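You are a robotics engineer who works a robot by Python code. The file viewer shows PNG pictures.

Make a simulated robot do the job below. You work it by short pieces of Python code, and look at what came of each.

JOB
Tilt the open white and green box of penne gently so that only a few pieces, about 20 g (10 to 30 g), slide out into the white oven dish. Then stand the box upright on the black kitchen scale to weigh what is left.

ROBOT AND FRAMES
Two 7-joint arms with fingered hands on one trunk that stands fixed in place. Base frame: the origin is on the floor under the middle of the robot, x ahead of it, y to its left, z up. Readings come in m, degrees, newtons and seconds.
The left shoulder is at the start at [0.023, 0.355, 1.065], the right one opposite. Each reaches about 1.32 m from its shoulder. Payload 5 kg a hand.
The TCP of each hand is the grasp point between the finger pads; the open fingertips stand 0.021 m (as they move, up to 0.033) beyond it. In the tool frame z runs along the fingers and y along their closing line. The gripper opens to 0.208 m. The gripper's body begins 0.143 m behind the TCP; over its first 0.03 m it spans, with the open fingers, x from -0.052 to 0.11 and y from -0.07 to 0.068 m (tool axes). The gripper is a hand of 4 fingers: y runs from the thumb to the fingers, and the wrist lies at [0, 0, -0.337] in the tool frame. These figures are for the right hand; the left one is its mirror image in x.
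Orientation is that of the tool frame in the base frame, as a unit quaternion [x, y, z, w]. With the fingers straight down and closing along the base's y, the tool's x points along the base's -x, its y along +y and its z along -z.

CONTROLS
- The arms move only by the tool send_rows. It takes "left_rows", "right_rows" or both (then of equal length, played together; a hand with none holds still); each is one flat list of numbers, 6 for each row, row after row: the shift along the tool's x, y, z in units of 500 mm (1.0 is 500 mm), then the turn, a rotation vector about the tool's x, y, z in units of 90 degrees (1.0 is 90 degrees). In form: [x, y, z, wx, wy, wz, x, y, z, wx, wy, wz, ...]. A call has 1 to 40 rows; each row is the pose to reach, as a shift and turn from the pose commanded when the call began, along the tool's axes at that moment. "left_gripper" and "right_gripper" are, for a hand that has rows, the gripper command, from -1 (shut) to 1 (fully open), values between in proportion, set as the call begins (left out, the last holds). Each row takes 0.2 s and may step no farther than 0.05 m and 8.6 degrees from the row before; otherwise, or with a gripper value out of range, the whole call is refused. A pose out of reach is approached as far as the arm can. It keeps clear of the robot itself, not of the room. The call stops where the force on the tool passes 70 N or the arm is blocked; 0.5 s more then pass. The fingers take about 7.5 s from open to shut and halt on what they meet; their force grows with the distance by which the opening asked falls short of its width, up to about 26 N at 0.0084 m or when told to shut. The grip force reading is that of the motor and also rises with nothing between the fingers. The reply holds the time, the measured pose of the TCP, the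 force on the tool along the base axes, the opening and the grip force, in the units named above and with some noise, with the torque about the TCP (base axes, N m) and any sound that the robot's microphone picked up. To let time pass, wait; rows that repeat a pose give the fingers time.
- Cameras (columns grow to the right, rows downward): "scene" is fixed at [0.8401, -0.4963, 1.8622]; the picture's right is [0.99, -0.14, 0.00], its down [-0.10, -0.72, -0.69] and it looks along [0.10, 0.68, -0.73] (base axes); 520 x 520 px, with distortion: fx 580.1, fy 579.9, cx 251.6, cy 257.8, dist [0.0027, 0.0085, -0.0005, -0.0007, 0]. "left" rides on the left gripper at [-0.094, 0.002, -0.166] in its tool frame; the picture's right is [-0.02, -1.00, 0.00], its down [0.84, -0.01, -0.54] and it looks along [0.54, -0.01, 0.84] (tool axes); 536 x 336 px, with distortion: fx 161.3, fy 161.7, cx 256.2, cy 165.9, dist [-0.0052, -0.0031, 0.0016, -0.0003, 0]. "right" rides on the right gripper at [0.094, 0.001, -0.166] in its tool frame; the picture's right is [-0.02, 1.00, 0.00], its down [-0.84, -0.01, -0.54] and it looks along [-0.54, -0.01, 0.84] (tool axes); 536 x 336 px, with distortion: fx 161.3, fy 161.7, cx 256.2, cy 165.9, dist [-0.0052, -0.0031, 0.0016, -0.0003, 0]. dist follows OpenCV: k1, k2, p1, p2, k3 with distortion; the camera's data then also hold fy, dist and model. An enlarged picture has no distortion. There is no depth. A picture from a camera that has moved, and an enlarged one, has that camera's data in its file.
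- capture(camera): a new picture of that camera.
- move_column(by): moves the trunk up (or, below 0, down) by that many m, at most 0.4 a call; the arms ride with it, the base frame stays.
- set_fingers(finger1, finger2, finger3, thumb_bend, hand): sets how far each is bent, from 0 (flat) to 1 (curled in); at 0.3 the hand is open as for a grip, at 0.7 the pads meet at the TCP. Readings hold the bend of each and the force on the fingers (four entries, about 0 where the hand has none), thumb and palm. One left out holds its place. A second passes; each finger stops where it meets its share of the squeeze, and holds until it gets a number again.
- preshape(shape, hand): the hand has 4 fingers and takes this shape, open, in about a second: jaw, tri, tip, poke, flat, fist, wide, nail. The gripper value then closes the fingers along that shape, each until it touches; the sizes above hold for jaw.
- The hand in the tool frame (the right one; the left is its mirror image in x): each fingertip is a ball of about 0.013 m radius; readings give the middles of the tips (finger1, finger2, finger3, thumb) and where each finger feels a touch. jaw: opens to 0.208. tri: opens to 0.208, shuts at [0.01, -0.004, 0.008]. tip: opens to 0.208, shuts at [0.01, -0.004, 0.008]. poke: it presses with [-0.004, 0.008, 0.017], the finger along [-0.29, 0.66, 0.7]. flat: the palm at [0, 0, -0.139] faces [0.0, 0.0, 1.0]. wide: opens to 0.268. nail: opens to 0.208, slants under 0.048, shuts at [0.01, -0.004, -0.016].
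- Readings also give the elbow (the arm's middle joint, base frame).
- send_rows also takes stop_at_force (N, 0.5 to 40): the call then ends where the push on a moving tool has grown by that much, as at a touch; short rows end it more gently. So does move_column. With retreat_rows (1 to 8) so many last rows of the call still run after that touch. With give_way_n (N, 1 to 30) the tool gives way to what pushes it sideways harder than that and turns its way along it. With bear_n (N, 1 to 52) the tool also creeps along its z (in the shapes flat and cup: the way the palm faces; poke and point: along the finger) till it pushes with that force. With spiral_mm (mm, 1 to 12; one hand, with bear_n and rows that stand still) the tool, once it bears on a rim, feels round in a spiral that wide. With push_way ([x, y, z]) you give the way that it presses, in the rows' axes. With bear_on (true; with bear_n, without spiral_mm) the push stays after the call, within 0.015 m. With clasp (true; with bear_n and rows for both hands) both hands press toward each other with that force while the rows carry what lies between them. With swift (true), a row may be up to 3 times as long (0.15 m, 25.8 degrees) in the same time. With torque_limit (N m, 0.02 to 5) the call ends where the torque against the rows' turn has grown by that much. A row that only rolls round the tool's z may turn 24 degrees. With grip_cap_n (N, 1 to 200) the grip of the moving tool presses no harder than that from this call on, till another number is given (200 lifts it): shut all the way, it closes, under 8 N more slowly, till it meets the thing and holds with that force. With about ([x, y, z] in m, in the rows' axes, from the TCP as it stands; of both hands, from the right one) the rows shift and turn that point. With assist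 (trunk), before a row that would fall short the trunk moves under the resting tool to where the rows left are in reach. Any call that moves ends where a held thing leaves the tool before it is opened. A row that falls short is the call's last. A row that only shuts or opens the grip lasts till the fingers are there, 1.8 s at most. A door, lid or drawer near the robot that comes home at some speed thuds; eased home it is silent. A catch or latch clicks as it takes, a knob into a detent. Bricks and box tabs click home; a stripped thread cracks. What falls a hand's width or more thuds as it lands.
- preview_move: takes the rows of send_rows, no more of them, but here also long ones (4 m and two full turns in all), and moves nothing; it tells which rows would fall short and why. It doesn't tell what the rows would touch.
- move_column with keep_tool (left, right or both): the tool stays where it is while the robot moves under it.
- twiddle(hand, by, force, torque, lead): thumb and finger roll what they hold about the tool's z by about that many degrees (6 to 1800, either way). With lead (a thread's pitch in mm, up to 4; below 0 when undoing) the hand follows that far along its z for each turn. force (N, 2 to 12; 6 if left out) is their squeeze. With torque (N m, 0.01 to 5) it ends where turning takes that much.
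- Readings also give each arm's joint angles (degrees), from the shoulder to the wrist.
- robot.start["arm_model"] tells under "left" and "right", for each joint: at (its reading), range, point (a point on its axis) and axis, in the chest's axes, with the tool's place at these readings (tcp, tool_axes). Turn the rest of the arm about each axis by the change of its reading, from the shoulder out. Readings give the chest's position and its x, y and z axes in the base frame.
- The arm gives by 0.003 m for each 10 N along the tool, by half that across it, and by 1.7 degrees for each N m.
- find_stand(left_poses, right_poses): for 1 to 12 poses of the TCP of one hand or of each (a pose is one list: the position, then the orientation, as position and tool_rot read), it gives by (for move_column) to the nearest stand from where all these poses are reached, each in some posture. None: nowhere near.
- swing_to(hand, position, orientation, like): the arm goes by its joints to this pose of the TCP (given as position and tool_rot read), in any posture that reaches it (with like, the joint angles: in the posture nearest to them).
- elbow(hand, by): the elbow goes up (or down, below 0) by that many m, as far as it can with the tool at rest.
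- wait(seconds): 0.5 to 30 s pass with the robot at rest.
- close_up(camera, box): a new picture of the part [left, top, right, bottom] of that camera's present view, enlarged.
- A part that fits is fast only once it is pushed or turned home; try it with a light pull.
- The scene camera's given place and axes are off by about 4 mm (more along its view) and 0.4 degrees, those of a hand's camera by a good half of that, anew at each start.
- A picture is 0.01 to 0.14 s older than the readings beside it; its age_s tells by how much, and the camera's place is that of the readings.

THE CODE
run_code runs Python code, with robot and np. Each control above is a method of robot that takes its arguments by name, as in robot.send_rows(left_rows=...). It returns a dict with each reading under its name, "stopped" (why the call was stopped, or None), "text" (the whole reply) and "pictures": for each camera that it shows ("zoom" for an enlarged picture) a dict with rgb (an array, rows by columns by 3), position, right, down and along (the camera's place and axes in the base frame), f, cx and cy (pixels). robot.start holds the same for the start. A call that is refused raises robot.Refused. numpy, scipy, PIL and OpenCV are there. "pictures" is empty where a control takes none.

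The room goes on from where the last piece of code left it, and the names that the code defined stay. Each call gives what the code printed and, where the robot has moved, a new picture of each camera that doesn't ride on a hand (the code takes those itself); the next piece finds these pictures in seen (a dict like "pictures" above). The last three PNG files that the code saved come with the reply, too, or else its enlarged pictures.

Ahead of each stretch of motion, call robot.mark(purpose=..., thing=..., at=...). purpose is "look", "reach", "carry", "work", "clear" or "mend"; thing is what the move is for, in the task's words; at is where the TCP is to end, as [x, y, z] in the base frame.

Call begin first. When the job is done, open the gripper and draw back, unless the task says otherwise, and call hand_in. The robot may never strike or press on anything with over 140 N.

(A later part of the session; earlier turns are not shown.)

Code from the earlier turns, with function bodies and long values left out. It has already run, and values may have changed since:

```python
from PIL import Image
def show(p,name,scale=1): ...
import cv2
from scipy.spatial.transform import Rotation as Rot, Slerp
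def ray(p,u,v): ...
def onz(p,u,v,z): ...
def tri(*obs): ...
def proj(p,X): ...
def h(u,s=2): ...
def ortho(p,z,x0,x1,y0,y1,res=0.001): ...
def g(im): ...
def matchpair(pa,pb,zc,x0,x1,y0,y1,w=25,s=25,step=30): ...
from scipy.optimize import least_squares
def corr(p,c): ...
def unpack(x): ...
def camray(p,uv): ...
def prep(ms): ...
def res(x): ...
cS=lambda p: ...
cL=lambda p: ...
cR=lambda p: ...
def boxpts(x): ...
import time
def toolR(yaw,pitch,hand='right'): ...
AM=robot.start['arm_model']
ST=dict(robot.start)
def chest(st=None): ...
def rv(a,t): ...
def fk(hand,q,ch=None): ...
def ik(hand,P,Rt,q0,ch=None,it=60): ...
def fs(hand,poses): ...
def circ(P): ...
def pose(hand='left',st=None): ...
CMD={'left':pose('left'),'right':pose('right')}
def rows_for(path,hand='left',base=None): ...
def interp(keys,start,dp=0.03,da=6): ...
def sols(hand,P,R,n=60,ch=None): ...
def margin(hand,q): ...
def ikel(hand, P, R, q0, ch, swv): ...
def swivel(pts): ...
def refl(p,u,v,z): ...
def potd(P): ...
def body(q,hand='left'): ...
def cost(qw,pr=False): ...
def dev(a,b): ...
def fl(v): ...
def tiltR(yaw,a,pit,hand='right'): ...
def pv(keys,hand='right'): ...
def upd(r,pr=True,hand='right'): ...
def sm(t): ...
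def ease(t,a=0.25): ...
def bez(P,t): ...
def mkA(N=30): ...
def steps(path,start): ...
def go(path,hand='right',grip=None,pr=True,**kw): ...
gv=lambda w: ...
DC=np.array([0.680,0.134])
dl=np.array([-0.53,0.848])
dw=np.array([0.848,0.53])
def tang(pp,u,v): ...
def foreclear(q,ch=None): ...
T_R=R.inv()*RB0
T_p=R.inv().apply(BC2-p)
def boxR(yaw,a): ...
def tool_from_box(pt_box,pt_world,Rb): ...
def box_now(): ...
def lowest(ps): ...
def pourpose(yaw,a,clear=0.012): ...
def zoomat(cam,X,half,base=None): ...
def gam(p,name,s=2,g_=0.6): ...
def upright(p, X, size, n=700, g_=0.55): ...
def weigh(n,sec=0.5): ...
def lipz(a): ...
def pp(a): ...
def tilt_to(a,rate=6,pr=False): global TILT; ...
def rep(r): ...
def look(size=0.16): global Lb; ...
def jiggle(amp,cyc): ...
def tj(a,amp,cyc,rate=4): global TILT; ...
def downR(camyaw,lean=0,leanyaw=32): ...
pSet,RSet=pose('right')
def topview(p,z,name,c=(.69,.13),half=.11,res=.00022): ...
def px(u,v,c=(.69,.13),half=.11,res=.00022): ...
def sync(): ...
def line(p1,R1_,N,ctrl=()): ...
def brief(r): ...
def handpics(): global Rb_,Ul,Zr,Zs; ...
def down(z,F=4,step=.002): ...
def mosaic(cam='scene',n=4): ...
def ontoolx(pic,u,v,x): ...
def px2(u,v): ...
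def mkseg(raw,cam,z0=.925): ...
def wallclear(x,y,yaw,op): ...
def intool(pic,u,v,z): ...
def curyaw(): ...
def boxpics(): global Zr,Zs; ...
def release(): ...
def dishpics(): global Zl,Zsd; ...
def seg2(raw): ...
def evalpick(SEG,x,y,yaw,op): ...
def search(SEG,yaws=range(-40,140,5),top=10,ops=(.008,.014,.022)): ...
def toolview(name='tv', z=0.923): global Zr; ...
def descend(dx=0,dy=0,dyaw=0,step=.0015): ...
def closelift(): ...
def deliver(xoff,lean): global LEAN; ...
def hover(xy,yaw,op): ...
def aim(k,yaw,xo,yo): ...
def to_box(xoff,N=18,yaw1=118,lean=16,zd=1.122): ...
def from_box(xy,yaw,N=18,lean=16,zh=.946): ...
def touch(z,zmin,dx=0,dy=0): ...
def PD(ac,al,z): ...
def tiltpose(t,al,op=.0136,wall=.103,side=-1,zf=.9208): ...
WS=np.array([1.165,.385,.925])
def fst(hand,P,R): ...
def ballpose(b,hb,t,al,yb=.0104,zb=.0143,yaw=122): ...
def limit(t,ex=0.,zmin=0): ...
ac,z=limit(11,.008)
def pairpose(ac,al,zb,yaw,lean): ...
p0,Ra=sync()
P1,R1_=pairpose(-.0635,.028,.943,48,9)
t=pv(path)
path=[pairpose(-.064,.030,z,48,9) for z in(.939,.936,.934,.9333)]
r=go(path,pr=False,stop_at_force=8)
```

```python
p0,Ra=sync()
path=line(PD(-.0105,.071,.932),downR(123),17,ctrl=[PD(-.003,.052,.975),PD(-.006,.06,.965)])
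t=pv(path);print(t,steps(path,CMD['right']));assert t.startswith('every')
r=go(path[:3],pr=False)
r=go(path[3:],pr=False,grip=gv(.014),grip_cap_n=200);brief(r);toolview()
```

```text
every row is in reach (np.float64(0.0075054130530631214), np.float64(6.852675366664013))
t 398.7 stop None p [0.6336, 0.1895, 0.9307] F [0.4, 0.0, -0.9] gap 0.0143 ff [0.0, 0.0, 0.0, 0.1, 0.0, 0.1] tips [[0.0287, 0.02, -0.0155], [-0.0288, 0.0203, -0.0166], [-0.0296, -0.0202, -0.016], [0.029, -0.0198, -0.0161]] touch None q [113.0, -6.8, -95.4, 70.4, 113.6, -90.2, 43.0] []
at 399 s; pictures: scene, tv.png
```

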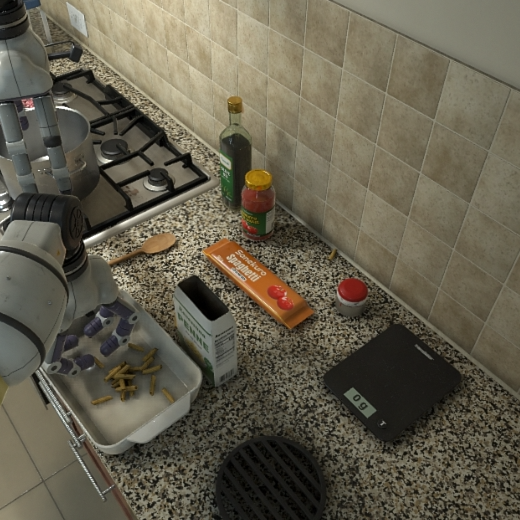

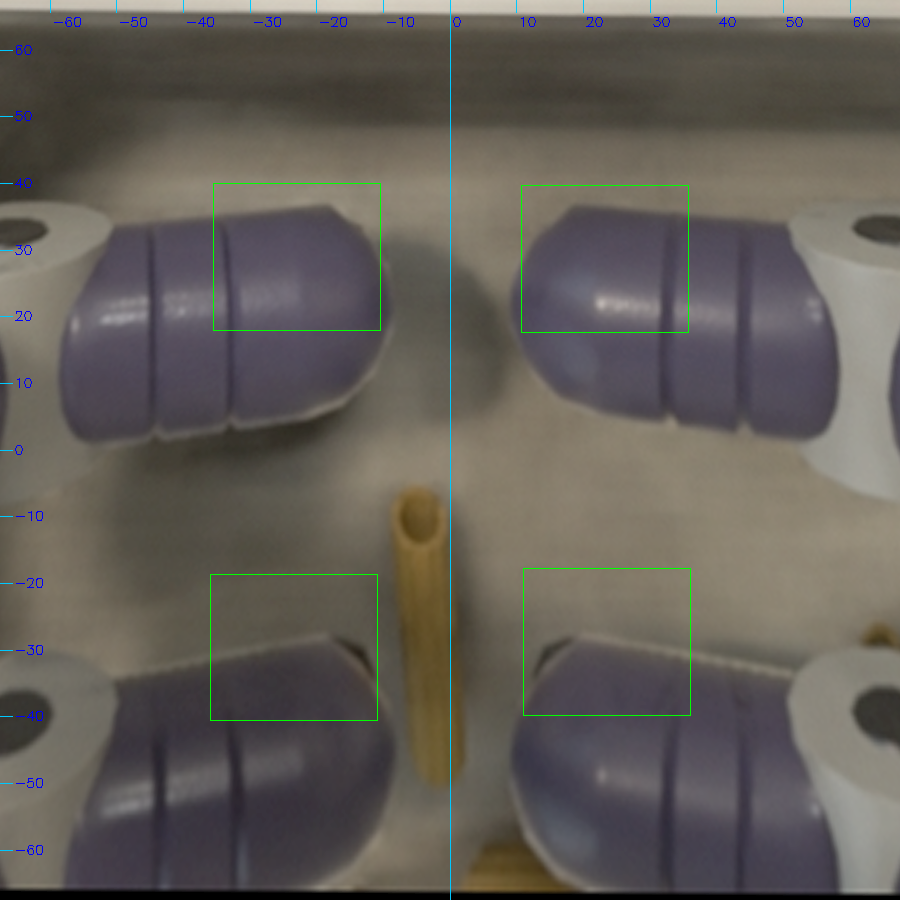

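```python
descend(0,0)
if pose('right')[0][2]<.9186: closelift()
```

```text
t 401.7 stop stopped in row 11 (right hand): the force on the tool changed by as much as was asked; the commanded pose now lies on the row's line, as far along as the tool got p [0.6339, 0.1894, 0.9166] F [-0.1, -0.7, 1.4] gap 0.0143 ff [0.5, 0.1, 0.3, 0.1, 0.1, 0.0] tips [[0.0293, 0.02, -0.0161], [-0.0288, 0.0203, -0.0166], [-0.0296, -0.0202, -0.016], [0.0291, -0.0188, -0.017]] touch [[0.0288, 0.0201, -0.0026], None, None, None] q [112.1, -6.7, -95.7, 71.2, 112.8, -89.5, 43.6] ["stopped in row 11 (right hand): the force on the tool changed by as much as was asked; the commanded pose now lies on the row's line, as far along as the tool got"]
t 403.0 stop None p [0.6335, 0.1897, 0.9188] F [-0.11, 0.07, 1.95] gap 0.0003 ff [0.1, 0.1, 0.0, 0.0, 0.1, 0.0] tips [[0.0293, 0.0115, -0.0142], [-0.0288, 0.0105, -0.0143], [-0.0287, -0.0109, -0.0139], [0.0292, -0.0098, -0.0138]] touch None q [112.2, -6.7, -95.7, 71.1, 112.8, -89.5, 43.5] []
t 405.6 stop None p [0.6346, 0.1891, 0.9544] F [-0.2, 0.3, 0.4] gap 0.0003 ff [0.1, 0.0, 0.0, 0.0, 0.1, 0.0] tips [[0.0282, 0.0099, -0.0142], [-0.0288, 0.0105, -0.0143], [-0.0286, -0.0101, -0.0137], [0.0293, -0.0113, -0.0156]] touch None q [113.7, -6.9, -93.6, 69.1, 113.6, -92.3, 42.7] []
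at 408 s; pictures: scene, tv.png, R1.png, a.png
```

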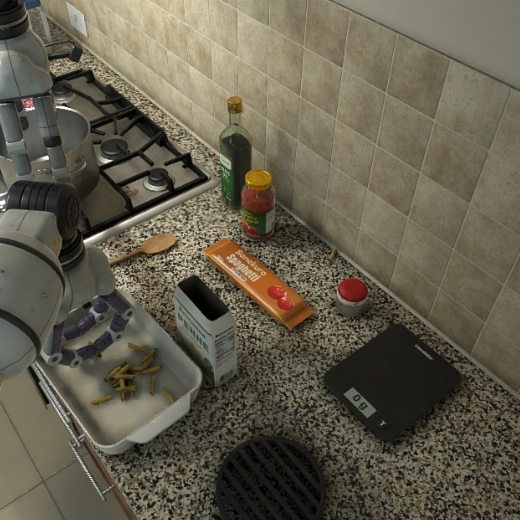

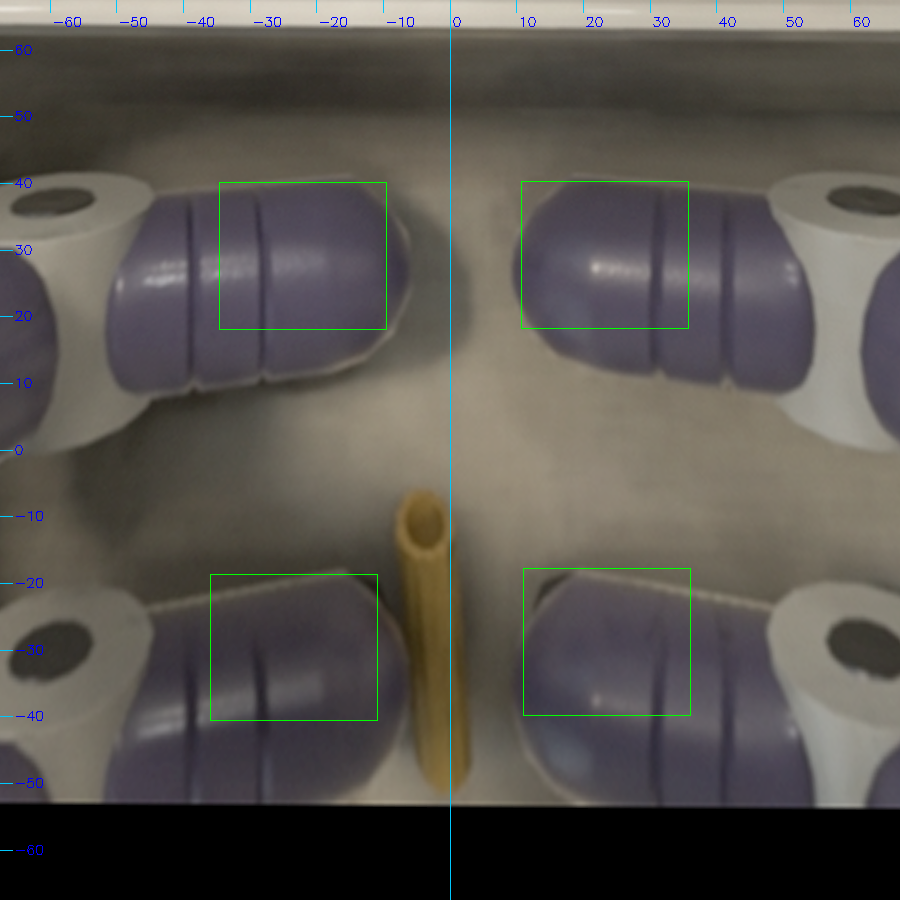

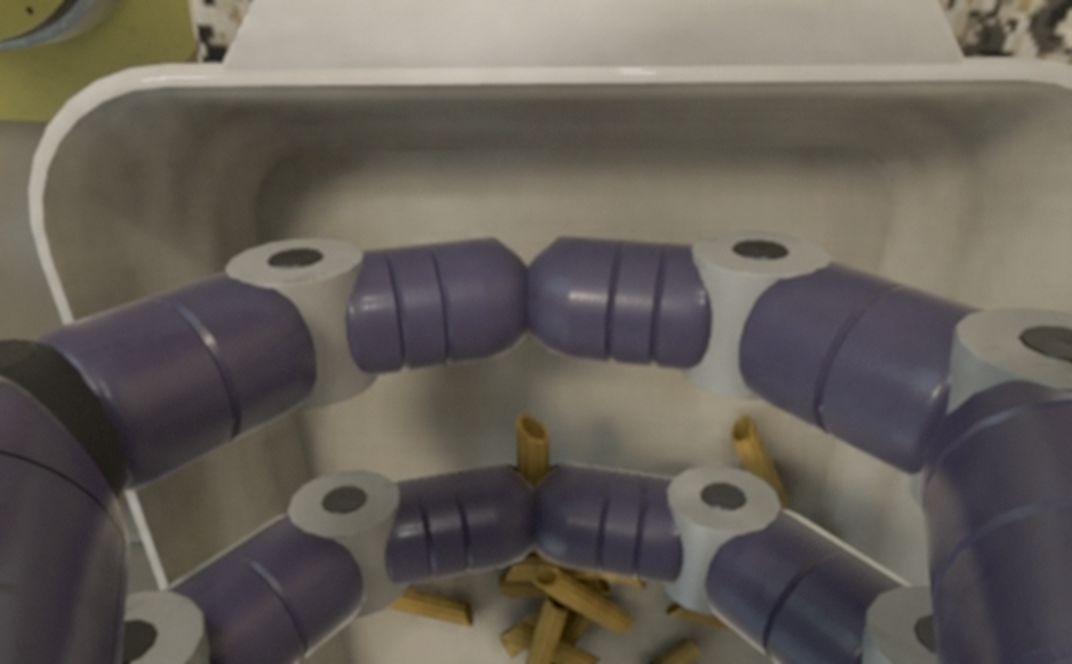

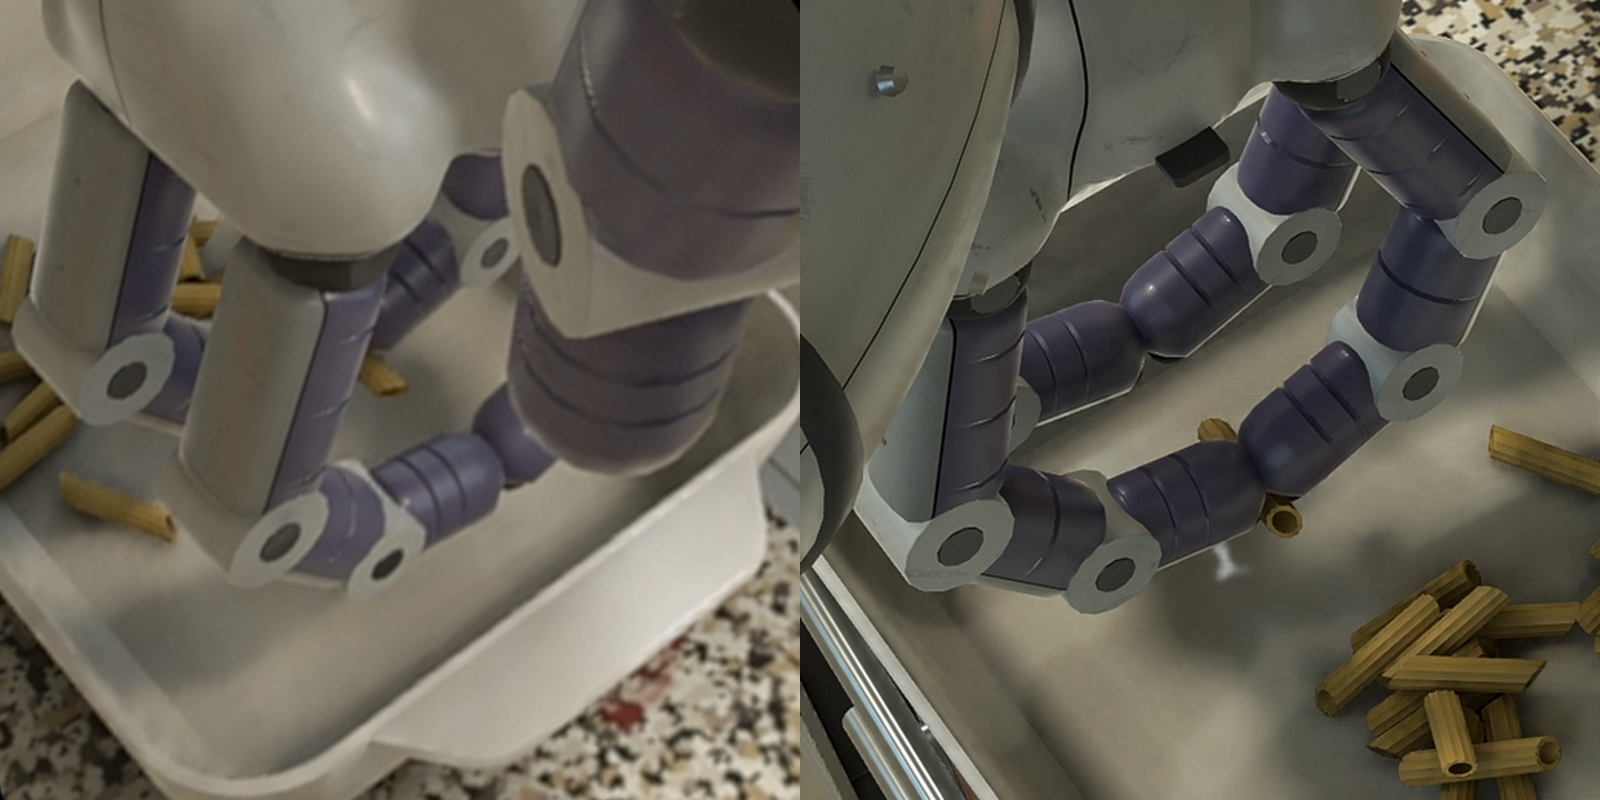

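```python
deliver(-.012,19)
```

```text
(np.float64(0.033887379696674005), np.float64(2.004582638359931)) every row is in reach
t 415.5 stop None p [0.8462, 0.151, 1.1227] F [-0.6, 0.7, -0.4] gap 0.0003 ff [0.0, 0.1, 0.1, 0.1, 0.0, 0.0] tips [[0.0282, 0.0099, -0.0142], [-0.0288, 0.0105, -0.0143], [-0.0286, -0.0101, -0.0137], [0.0293, -0.0113, -0.0156]] touch None q [119.0, -7.8, -91.8, 44.4, 105.6, -88.6, 25.9] []
t 418.0 stop None p [0.8461, 0.1511, 1.123] F [0.14, 0.01, -0.14] gap 0.015 ff [0.0, 0.0, 0.0, 0.1, 0.1, 0.0] tips [[0.0291, 0.0199, -0.0163], [-0.0292, 0.0203, -0.0152], [-0.0305, -0.021, -0.0148], [0.0289, -0.02, -0.0158]] touch None q [119.0, -7.8, -91.7, 44.4, 105.6, -88.6, 25.9] []
at 418 s; pictures: scene, box.png, b.png, a.png
```

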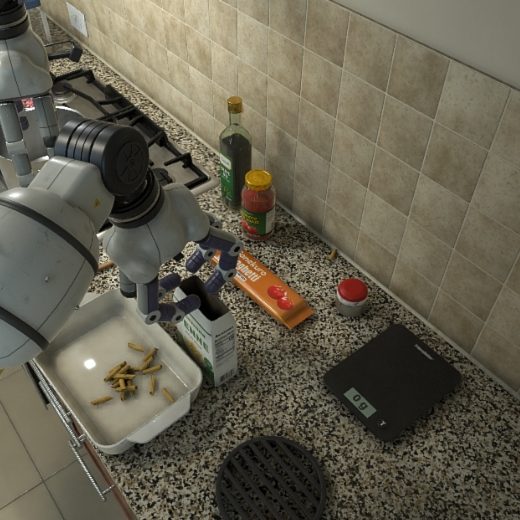

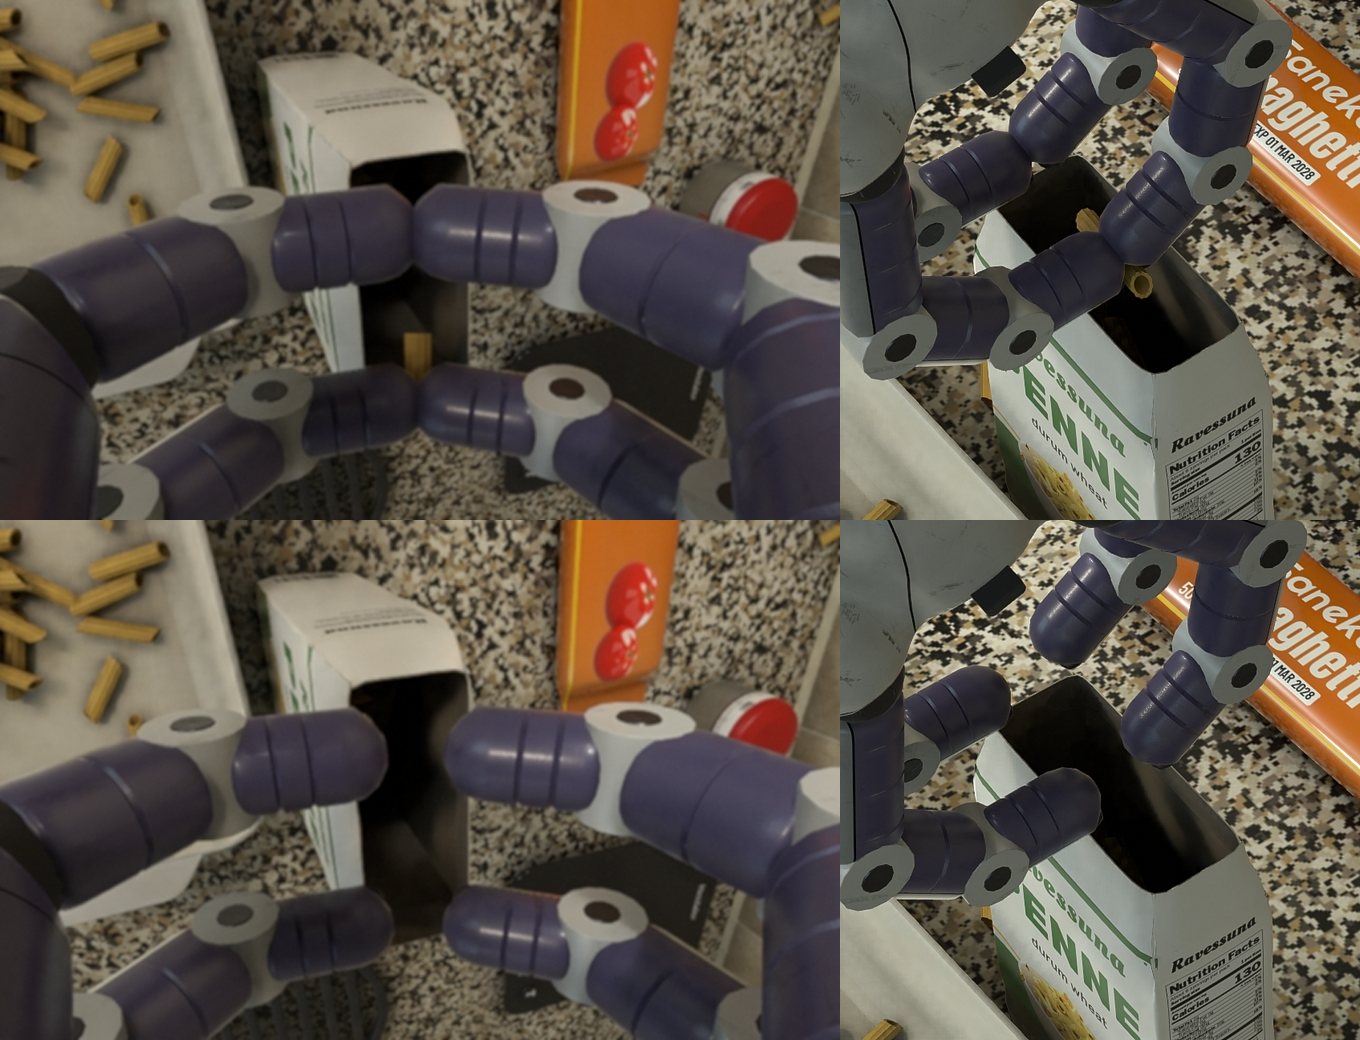

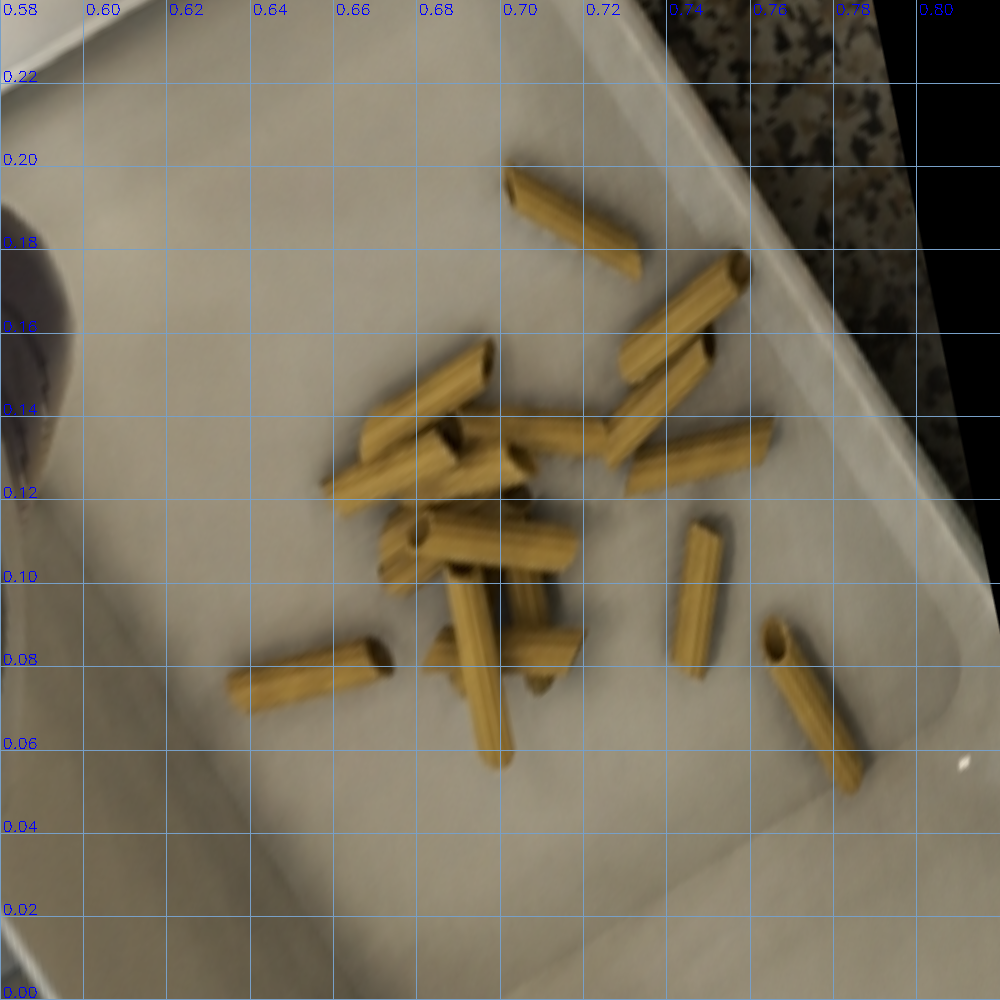

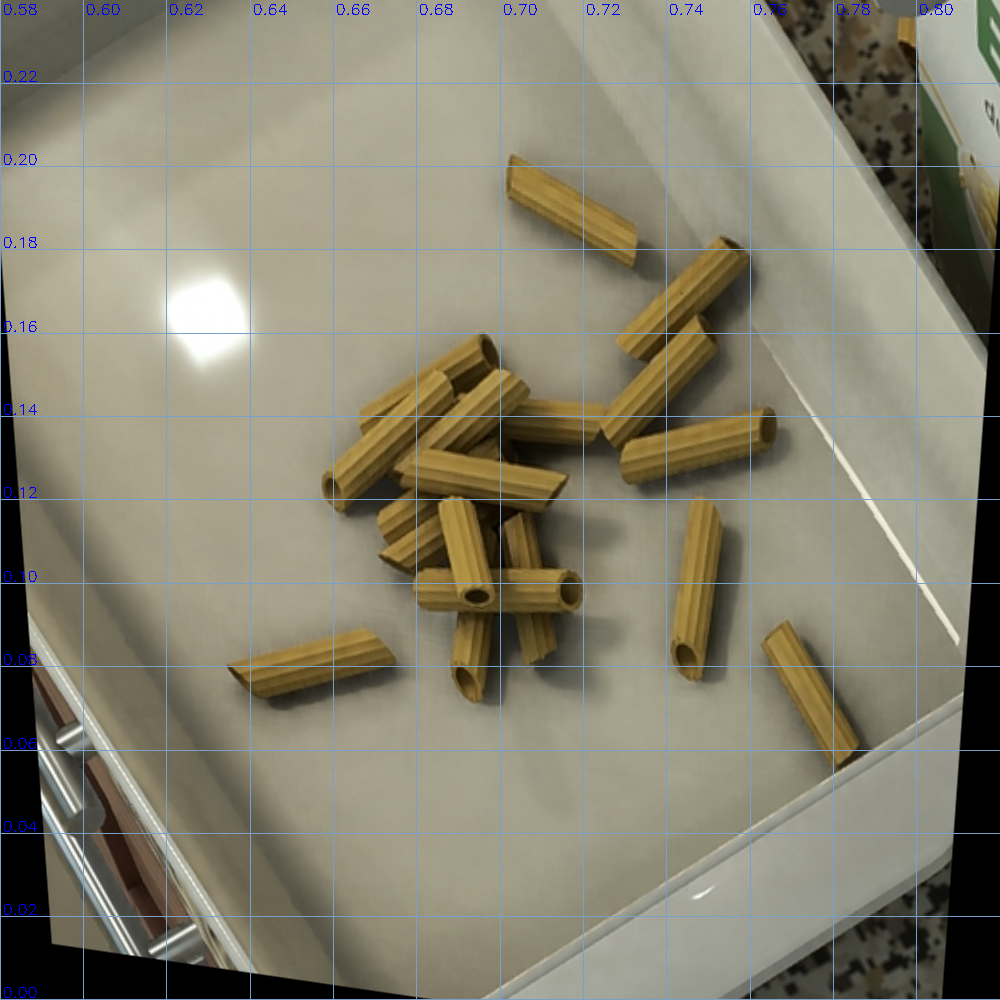

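```python
qL=np.array(ST['left_joint angles']);print(qL,AM['left']['range'],chest())
p,R,pts,axs=fk('left',qL);print(p,R,pts)
q90=qL.copy();q90[1]=90;print(fk('left',q90)[2])
print('upper',np.linalg.norm(pts[3]-pts[1]),'fore',np.linalg.norm(pts[5]-pts[3]))
CMD['left']=pose('left')
def pvl(keys):
    try: return robot.preview_move(left_rows=rows_for(keys,'left'))
    except robot.Refused as e: return {'text':'REF '+str(e)}
TEST=(np.array([.8,.5,.6]),toolR(0,80,'left'))
t0=time.time();r=pvl([TEST]);print(time.time()-t0,[k for k in r if not k.startswith(('left_','right_'))]);print(r['text'][:600])
W=np.array([.28,.62,1.2]);Rw=toolR(-35,0,'left')
r=pvl([(W+Rw.apply([0,0,.337]),Rw)]*3+[TEST]);print(r['text'][:600])
```

```text
[-12.6 143.2  31.5  90.6 -38.4  95.7 -54.1] [[-66.0, 170.0], [-23.0, 147.0], [-147.0, 147.0], [2.0, 144.0], [-164.0, 164.0], [-115.0, 115.0], [-172.0, 172.0]] (array([ 0.003 , -0.0003,  1.066 ]), array([[ 0.9999,  0.    ,  0.0136],
       [ 0.    ,  1.    ,  0.    ],
       [-0.0136,  0.    ,  0.9999]]))
[0.5815 0.4673 1.2051] [[-0.9828 -0.1846 -0.0001]
 [-0.1847  0.9828  0.0006]
 [ 0.      0.0005 -1.    ]] [[0.023  0.2683 1.0657]
 [0.023  0.355  1.0657]
 [0.0513 0.4466 1.1848]
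 [0.151  0.6447 1.4667]
 [0.2937 0.6029 1.5106]
 [0.5816 0.4671 1.5423]
 [0.5815 0.4671 1.4873]]
[[0.023  0.2683 1.0657]
 [0.023  0.355  1.0657]
 [0.023  0.5078 1.0657]
 [0.0583 0.8646 1.0773]
 [0.2018 0.9002 1.1242]
 [0.5058 0.8969 1.2237]
 [0.5107 0.8541 1.1896]]
upper 0.5109304250444506 fore 0.47190568671720773
0.07675814628601074 ['stopped', 'text', 'every row is in reach', 'left fingertips at the last pose, as now bent (base frame)', 'pictures']
every row is in reach
left fingertips at the last pose, as now bent (base frame): [[0.831, 0.619, 0.597], [0.774, 0.619, 0.587], [0.774, 0.385, 0.587], [0.831, 0.385, 0.597]]
every row is in reach
left fingertips at the last pose, as now bent (base frame): [[0.831, 0.619, 0.597], [0.774, 0.619, 0.587], [0.774, 0.385, 0.587], [0.831, 0.385, 0.597]]
at 418 s; pictures: scene
```

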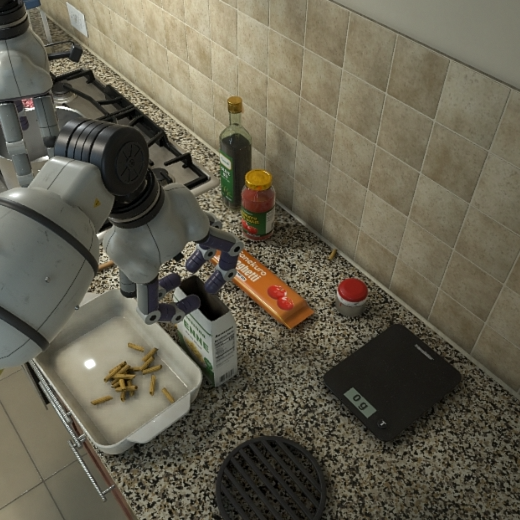

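```python
def ikb(hand,P,Rt,q0,lo=None,hi=None,ch=None):
    rg=np.array(AM[hand]['range'],float)
    if lo is not None: rg[1,0]=lo
    if hi is not None: rg[1,1]=hi
    Rt_=Rt.as_matrix()
    def f(q):
        p,Rm,pts,_=fk(hand,q,ch);return np.r_[p-P,0.3*Rot.from_matrix(Rt_@Rm.T).as_rotvec(),1e-6*(q-q0)]
    s=least_squares(f,np.clip(q0,rg[:,0]+.1,rg[:,1]-.1),bounds=(rg[:,0],rg[:,1]));return s.x,np.linalg.norm(s.fun[:6])
for nm,(P,R_) in {'test':TEST,'near':(np.array([.815,.29,.912]),toolR(80,90,'left')),'near2':(np.array([.815,.29,.912]),toolR(-100,90,'left')),'wall45':(np.array([1.17,.385,.94]),toolR(5,45,'left')),'wall25':(np.array([1.17,.385,.94]),toolR(-10,25,'left')),'far':(np.array([1.2,.55,1.1]),toolR(10,30,'left'))}.items():
    q,e=ikb('left',P,R_,qL,lo=90);print(nm,'flipped',np.round(q),round(e,4),'|',pvl([(P,R_)])['text'].split('\n')[0][:400])
Lb2=robot.capture(camera='left')['pictures']['left']
Za=zoomat('left',np.array([.82,.26,.918]),30,Lb2);Zb=zoomat('scene',WS,43);Zc=zoomat('right',WS,30)
Image.fromarray(np.hstack([cv2.resize(Za['rgb'],(830,520)),Zb['rgb']])).save('a.png')
topview(Za,.918,'b',c=(.82,.26),half=.1,res=.00025);topview(Zb,.918,'c',c=(1.14,.36),half=.1,res=.00025)
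```

```text
test flipped [-62. 143.  27.  90. -68.  40. -55.] 0.0 | every row is in reach
near flipped [-66. 147.  74.  80. -71.  89.  34.] 0.0122 | left hand would fall short: row 1 (row 1: joint 1, 2 at its end (1 is at the shoulder); short by 0.025 m and 4.0 degrees; another posture of the arm reaches the last pose; with assist the robot looks for a place from which the rows are in reach)
near2 flipped [ -66.  147.   74.   80.  -71.   89. -146.] 0.0122 | left hand would fall short: row 1 (row 1: joint 1, 2 at its end (1 is at the shoulder); short by 0.027 m and 7.0 degrees; another posture of the arm reaches the last pose; with assist the robot looks for a place from which the rows are in reach)
wall45 flipped [-66. 147.  58.  69. -99.  39. -40.] 0.0627 | left hand would fall short: row 1 (row 1: joint 1, 2 at its end (1 is at the shoulder); short by 0.13 m and 8.0 degrees; another posture of the arm reaches the last pose; with assist the robot looks for a place from which the rows are in reach)
wall25 flipped [ -66.  147.   48.   71. -125.   15.  -20.] 0.0096 | left hand would fall short: row 1 (row 1: joint 1, 2 at its end (1 is at the shoulder); short by 0.011 m and 1.0 degrees; another posture of the arm reaches the last pose; with assist the robot looks for a place from which the rows are in reach)
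far flipped [ -66.  147.   65.   53. -104.   40.  -47.] 0.0122 | left hand would fall short: row 1 (row 1: joint 1, 2 at its end (1 is at the shoulder); short by 0.025 m and 2.0 degrees; another posture of the arm reaches the last pose; with assist the robot looks for a place from which the rows are in reach)
at 418 s; pictures: scene, a.png, b.png, c.png
```

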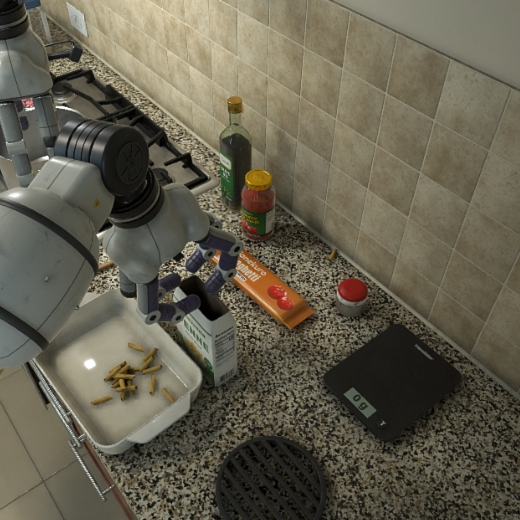

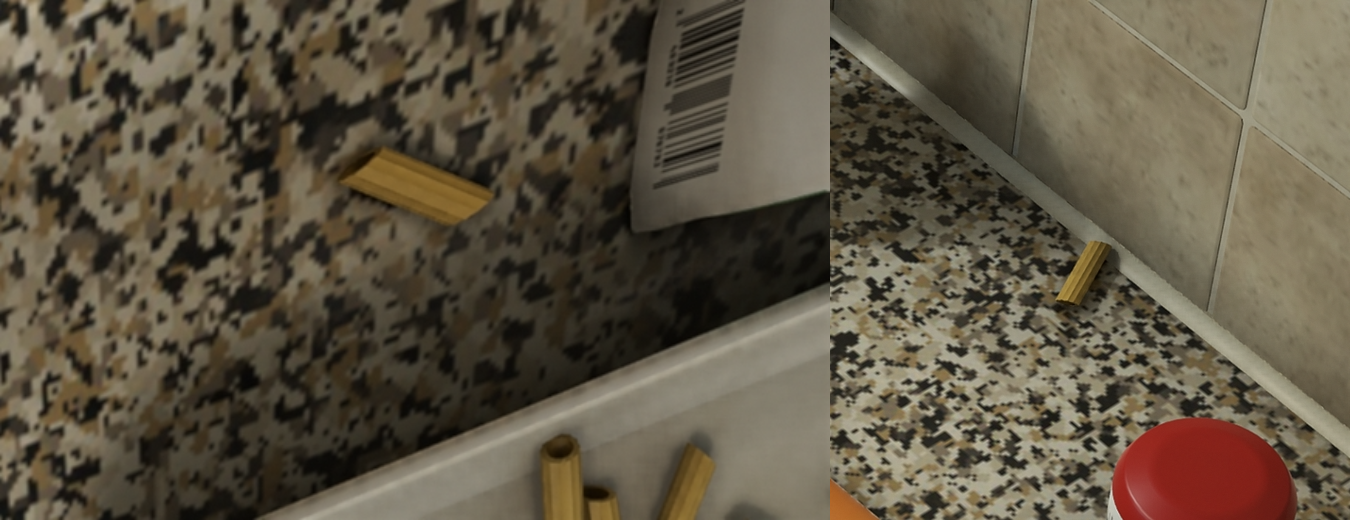

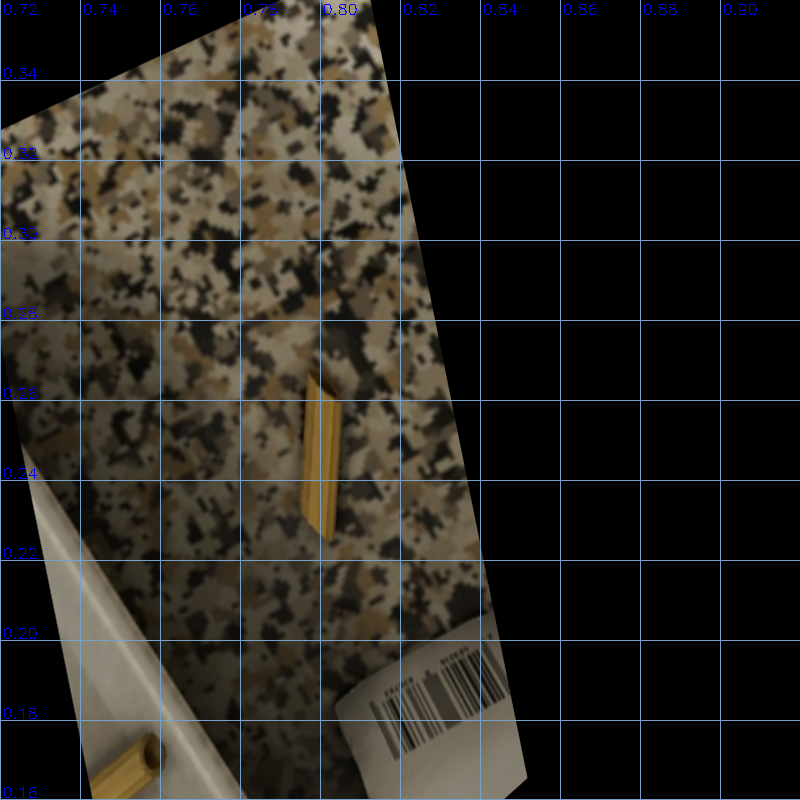

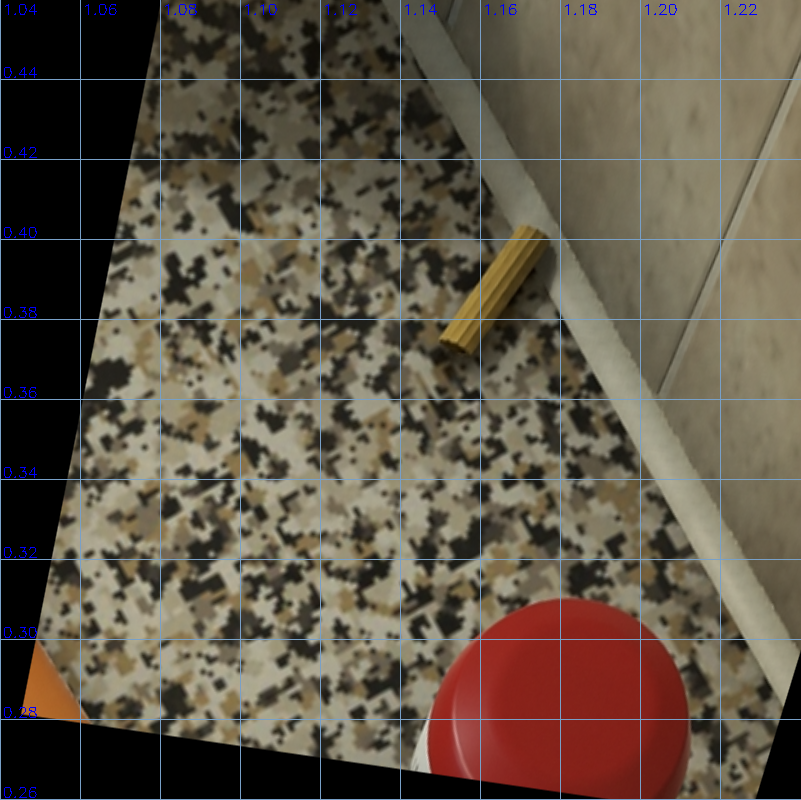

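```python
TEST=(np.array([1.17,.45,.94]),toolR(0,45,'left'));MID=(np.array([.9,.5,1.2]),toolR(0,30,'left'))
print(pvl([MID,TEST])['text'].split('\n')[0][:300])
rng=np.random.default_rng(1);OK=[];t0=time.time()
for it in range(250):
    W=np.array([rng.uniform(.15,.5),rng.uniform(.4,.85),rng.uniform(1.0,1.5)]);yw=rng.uniform(-60,20);pt=rng.uniform(-10,80)
    Rw=toolR(yw,pt,'left');P=W+Rw.apply([0,0,.337])
    if P[2]<1.0: continue
    t=pvl([(P,Rw)]*2+[MID,TEST])['text'].split('\n')[0]
    if t.startswith('every') or 'row 4' not in t: OK.append((W,yw,pt,P));print(np.round(W,2),int(yw),int(pt),np.round(P,2),round(np.linalg.norm(W-[.04,.865,1.07]),2),t[:150])
print(len(OK),time.time()-t0,t)
```

```text
re of the arm reaches the last pose; with assist the robot looks for a place from which the rows are in reach)
[0.3  0.77 1.2 ] -16 -7 [0.62 0.68 1.25] 0.31 every row is in reach
[0.41 0.64 1.16] 3 17 [0.74 0.66 1.06] 0.45 every row is in reach
[0.31 0.46 1.2 ] -43 13 [0.55 0.23 1.12] 0.5 left hand would fall short: row 1, 2, 3, 4 (row 1: joint 4 at its end (1 is at the shoulder); short by 0.041 m and 15.0 degrees; another posture of th
[0.39 0.75 1.1 ] 4 7 [0.72 0.78 1.05] 0.37 every row is in reach
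[0.18 0.78 1.43] 10 32 [0.46 0.83 1.25] 0.39 every row is in reach
[0.25 0.4  1.32] -2 65 [0.39 0.4  1.02] 0.57 left hand would fall short: row 1, 2, 3, 4 (row 1: joint 4 at its end (1 is at the shoulder); short by 0.023 m and 2.0 degrees; another posture of the
[0.16 0.7  1.46] 6 69 [0.27 0.72 1.14] 0.44 every row is in reach
[0.27 0.64 1.1 ] 19 11 [0.58 0.76 1.03] 0.32 every row is in reach
[0.2  0.57 1.21] -6 31 [0.48 0.54 1.04] 0.36 left hand would fall short: row 1, 2, 3 (row 1: joint 4 at its end (1 is at the shoulder); short by 0.04 m and 12.0 degrees; another posture of the ar
[0.29 0.84 1.31] -4 36 [0.56 0.82 1.11] 0.35 every row is in reach
[0.33 0.41 1.25] 17 15 [0.64 0.51 1.16] 0.57 left hand would fall short: row 1, 2, 4 (row 1: joint 4 at its end (1 is at the shoulder); short by 0.005 m and 5.0 degrees; another posture of the ar
[0.41 0.6  1.1 ] 12 -8 [0.74 0.67 1.15] 0.46 every row is in reach
[0.43 0.68 1.18] 0 -7 [0.77 0.69 1.23] 0.45 every row is in reach
[0.41 0.67 1.14] 2 12 [0.73 0.69 1.07] 0.42 every row is in reach
[0.18 0.83 1.27] 1 37 [0.44 0.84 1.06] 0.24 every row is in reach
[0.21 0.83 1.08] -19 2 [0.52 0.72 1.06] 0.17 every row is in reach
[0.2  0.57 1.17] 9 27 [0.49 0.63 1.01] 0.34 left hand would fall short: row 1, 2, 3 (row 1: joint 4 at its end (1 is at the shoulder); short by 0.06 m and 14.0 degrees; another posture of the ar
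[0.18 0.82 1.31] -50 0 [0.39 0.56 1.31] 0.28 every row is in reach
[0.25 0.65 1.28] -20 28 [0.53 0.55 1.12] 0.37 every row is in reach
[0.35 0.83 1.23] 6 -4 [0.68 0.88 1.26] 0.35 every row is in reach
[0.28 0.65 1.31] -39 25 [0.52 0.46 1.16] 0.4 every row is in reach
[0.17 0.69 1.02] -54 -2 [0.37 0.41 1.04] 0.22 left hand would fall short: row 1, 2, 3 (row 1: joint 4 at its end (1 is at the shoulder); short by 0.092 m and 36.0 degrees; another posture of the a
[0.25 0.81 1.26] -35 5 [0.52 0.61 1.22] 0.28 every row is in reach
[0.32 0.57 1.31] -20 -6 [0.63 0.45 1.35] 0.47 every row is in reach
[0.28 0.83 1.41] 18 7 [0.59 0.93 1.36] 0.41 every row is in reach
[0.32 0.57 1.31] -39 0 [0.58 0.36 1.31] 0.47 every row is in reach
[0.32 0.69 1.19] 18 26 [0.6  0.79 1.04] 0.35 every row is in reach
[0.25 0.77 1.23] -38 15 [0.51 0.57 1.14] 0.29 every row is in reach
[0.23 0.54 1.27] -27 21 [0.5  0.4  1.15] 0.42 left hand would fall short: row 1, 2 (row 1: joint 4 at its end (1 is at the shoulder); short by 0.013 m and 8.0 degrees; another posture of the arm r
[0.22 0.85 1.36] 9 -5 [0.55 0.9  1.4 ] 0.35 every row is in reach
[0.39 0.6  1.21] -3 17 [0.71 0.58 1.11] 0.46 every row is in reach
[0.33 0.52 1.2 ] -17 4 [0.65 0.42 1.17] 0.47 every row is in reach
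[0.4  0.58 1.14] 17 13 [0.72 0.67 1.06] 0.47 every row is in reach
[0.3  0.41 1.08] 0 -2 [0.63 0.41 1.1 ] 0.52 left hand would fall short: row 1, 2, 3, 4 (row 1: joint 4 at its end (1 is at the shoulder); short by 0.043 m and 30.0 degrees; another posture of th
[0.34 0.8  1.37] -27 33 [0.59 0.67 1.18] 0.43 every row is in reach
[0.35 0.75 1.25] -41 -1 [0.6  0.53 1.26] 0.38 every row is in reach
[0.37 0.56 1.11] -45 -3 [0.61 0.32 1.13] 0.45 every row is in reach
[0.2  0.64 1.27] -20 8 [0.51 0.52 1.22] 0.34 every row is in reach
[0.23 0.73 1.24] 2 22 [0.54 0.74 1.11] 0.29 every row is in reach
[0.23 0.67 1.26] -24 42 [0.45 0.57 1.04] 0.33 every row is in reach
[0.43 0.85 1.24] -36 42 [0.63 0.7  1.01] 0.42 every row is in reach
[0.44 0.82 1.22] -1 28 [0.74 0.81 1.06] 0.43 every row is in reach
[0.23 0.75 1.35] 9 3 [0.56 0.8  1.33] 0.36 every row is in reach
[0.48 0.44 1.16] -2 -6 [0.82 0.42 1.2 ] 0.62 left hand would fall short: row 1, 2, 4 (row 1: joint 5 at its end (1 is at the shoulder); short by 0.018 m and 7.0 degrees; another posture of the ar
[0.21 0.77 1.4 ] -33 20 [0.48 0.6  1.28] 0.39 every row is in reach
[0.26 0.82 1.4 ] -29 67 [0.38 0.76 1.08] 0.4 every row is in reach
[0.3  0.72 1.39] -51 75 [0.35 0.66 1.06] 0.43 every row is in reach
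[0.15 0.61 1.29] 11 35 [0.42 0.67 1.1 ] 0.36 left hand would fall short: row 1, 2 (row 1: joint 4 at its end (1 is at the shoulder); short by 0.006 m and 1.0 degrees; another posture of the arm r
[0.18 0.82 1.48] -21 -5 [0.49 0.7  1.51] 0.43 every row is in reach
[0.2  0.76 1.3 ] -42 52 [0.35 0.62 1.04] 0.3 every row is in reach
[0.16 0.45 1.26] -39 15 [0.41 0.24 1.17] 0.47 left hand would fall short: row 1, 2, 3, 4 (row 1: joint 4 at its end (1 is at the shoulder); short by 0.076 m and 23.0 degrees; another posture of th
[0.22 0.57 1.01] -24 -5 [0.52 0.42 1.04] 0.35 left hand would fall short: row 1, 2, 3 (row 1: joint 4 at its end (1 is at the shoulder); short by 0.074 m and 42.0 degrees; another posture of the a
[0.22 0.67 1.27] -7 0 [0.56 0.62 1.27] 0.34 every row is in reach
[0.19 0.84 1.41] 6 74 [0.29 0.85 1.09] 0.37 every row is in reach
[0.15 0.69 1.12] 16 7 [0.47 0.78 1.07] 0.22 left hand would fall short: row 1, 2, 3 (row 1: joint 4 at its end (1 is at the shoulder); short by 0.071 m and 17.0 degrees; another posture of the a
[0.19 0.5  1.19] 10 20 [0.5  0.55 1.08] 0.42 left hand would fall short: row 1, 2, 3, 4 (row 1: joint 4 at its end (1 is at the shoulder); short by 0.046 m and 19.0 degrees; another posture of th
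[0.31 0.62 1.16] 2 -5 [0.65 0.63 1.19] 0.38 every row is in reach
[0.23 0.77 1.31] -19 23 [0.52 0.67 1.18] 0.32 every row is in reach
[0.26 0.68 1.17] 4 2 [0.59 0.71 1.16] 0.3 every row is in reach
[0.31 0.78 1.23] -11 -1 [0.64 0.71 1.23] 0.33 every row is in reach
[0.25 0.83 1.33] -30 36 [0.48 0.69 1.13] 0.33 every row is in reach
[0.32 0.66 1.18] -42 0 [0.57 0.43 1.18] 0.36 every row is in reach
[0.34 0.84 1.35] -16 31 [0.61 0.75 1.18] 0.41 every row is in reach
[0.39 0.82 1.12] -27 14 [0.67 0.67 1.03] 0.35 every row is in reach
[0.17 0.68 1.31] 19 44 [0.4  0.76 1.08] 0.33 every row is in reach
[0.38 0.81 1.18] -26 23 [0.66 0.67 1.04] 0.36 every row is in reach
[0.22 0.65 1.4 ] -7 44 [0.46 0.62 1.16] 0.43 every row is in reach
[0.45 0.8  1.28] -1 51 [0.66 0.79 1.01] 0.46 every row is in reach
[0.4  0.85 1.11] -11 0 [0.73 0.78 1.12] 0.36 every row is in reach
[0.21 0.71 1.41] -9 42 [0.45 0.67 1.19] 0.41 every row is in reach
[0.26 0.52 1.17] -21 8 [0.57 0.4  1.12] 0.42 left hand would fall short: row 1, 2, 3, 4 (row 1: joint 4 at its end (1 is at the shoulder); short by 0.027 m and 21.0 degrees; another posture of th
[0.3  0.77 1.33] -27 60 [0.44 0.7  1.04] 0.38 every row is in reach
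[0.22 0.46 1.21] -18 23 [0.51 0.36 1.07] 0.46 left hand would fall short: row 1, 2, 3, 4 (row 1: joint 4 at its end (1 is at the shoulder); short by 0.046 m and 18.0 degrees; another posture of th
[0.31 0.85 1.35] -55 71 [0.37 0.76 1.03] 0.39 every row is in reach
[0.3  0.48 1.02] 1 -2 [0.64 0.49 1.03] 0.47 left hand would fall short: row 1, 2, 3, 4 (row 1: joint 4 at its end (1 is at the shoulder); short by 0.063 m and 32.0 degrees; another posture of th
[0.32 0.74 1.1 ] -52 2 [0.52 0.47 1.09] 0.31 every row is in reach
[0.2  0.65 1.34] 2 38 [0.47 0.66 1.13] 0.38 every row is in reach
[0.37 0.77 1.32] -6 66 [0.51 0.76 1.01] 0.43 every row is in reach
[0.18 0.63 1.01] -47 -7 [0.4  0.39 1.06] 0.27 left hand would fall short: row 1, 2, 3 (row 1: joint 4 at its end (1 is at the shoulder); short by 0.101 m and 44.0 degrees; another posture of the a
79 27.571245431900024 left hand would fall short: row 1, 2, 3 (row 1: joint 4 at its end (1 is at the shoulder); short by 0.101 m and 44.0 degrees; another posture of the arm reaches the last pose; with assist the robot looks for a place from which the rows are in reach)
at 418 s; pictures: scene
```

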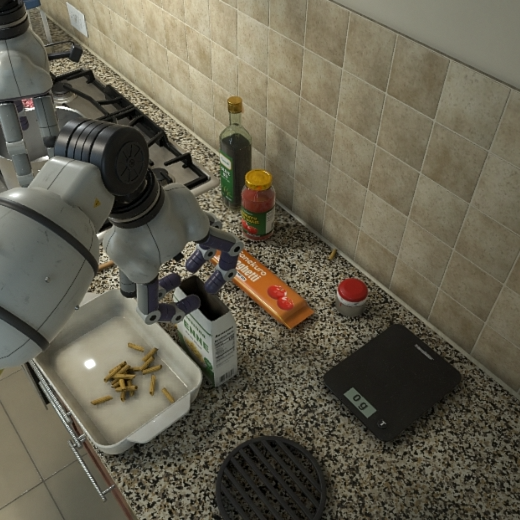

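```python
Rb2=robot.capture(camera='right')['pictures']['right'];Sb=robot.capture(camera='scene')['pictures']['scene']
def mk(pic,c,pts,s=2):
    im=cv2.resize((255*(pic['rgb']/255.)**.8).astype(np.uint8),None,fx=s,fy=s,interpolation=cv2.INTER_CUBIC)
    for nm,P in pts.items():
        if (np.array(P)-c(pic)['position'])@c(pic)['along']<=0: continue
        u,v=proj(c(pic),np.array(P))[0]*s
        if abs(u)<5000 and abs(v)<5000: cv2.circle(im,(int(u),int(v)),5,(255,0,0),2);cv2.putText(im,nm,(int(u)+6,int(v)),0,.5,(255,0,0),1)
    return im
PT={'Es':[.03,.87,1.07],'Es+':[.03,1.0,1.07],'Eb':[-.2,.9,.95],'Efl':[.03,.95,0],'Ef':[.2,.9,1.0],'W':[.28,.68,1.32],'pot':[.535,.68,1.115]}
Image.fromarray(np.vstack([mk(Lb2,cL,PT),mk(Rb2,cR,PT)])).save('a.png');Image.fromarray(mk(Sb,cS,PT)).save('b.png')
print(pSet,RSet.as_matrix(),T_p,T_R.as_matrix())
```

```text
[0.8418 0.1328 1.0336] [[ 0.1204  0.6078  0.7849]
 [ 0.0974 -0.7941  0.5999]
 [ 0.9879  0.0042 -0.1548]] [-0.115  -0.0005  0.0322] [[ 0.1591  0.0284  0.9869]
 [ 0.1346 -0.9909  0.0069]
 [ 0.9781  0.1317 -0.1615]]
at 418 s; pictures: a.png, b.png
```

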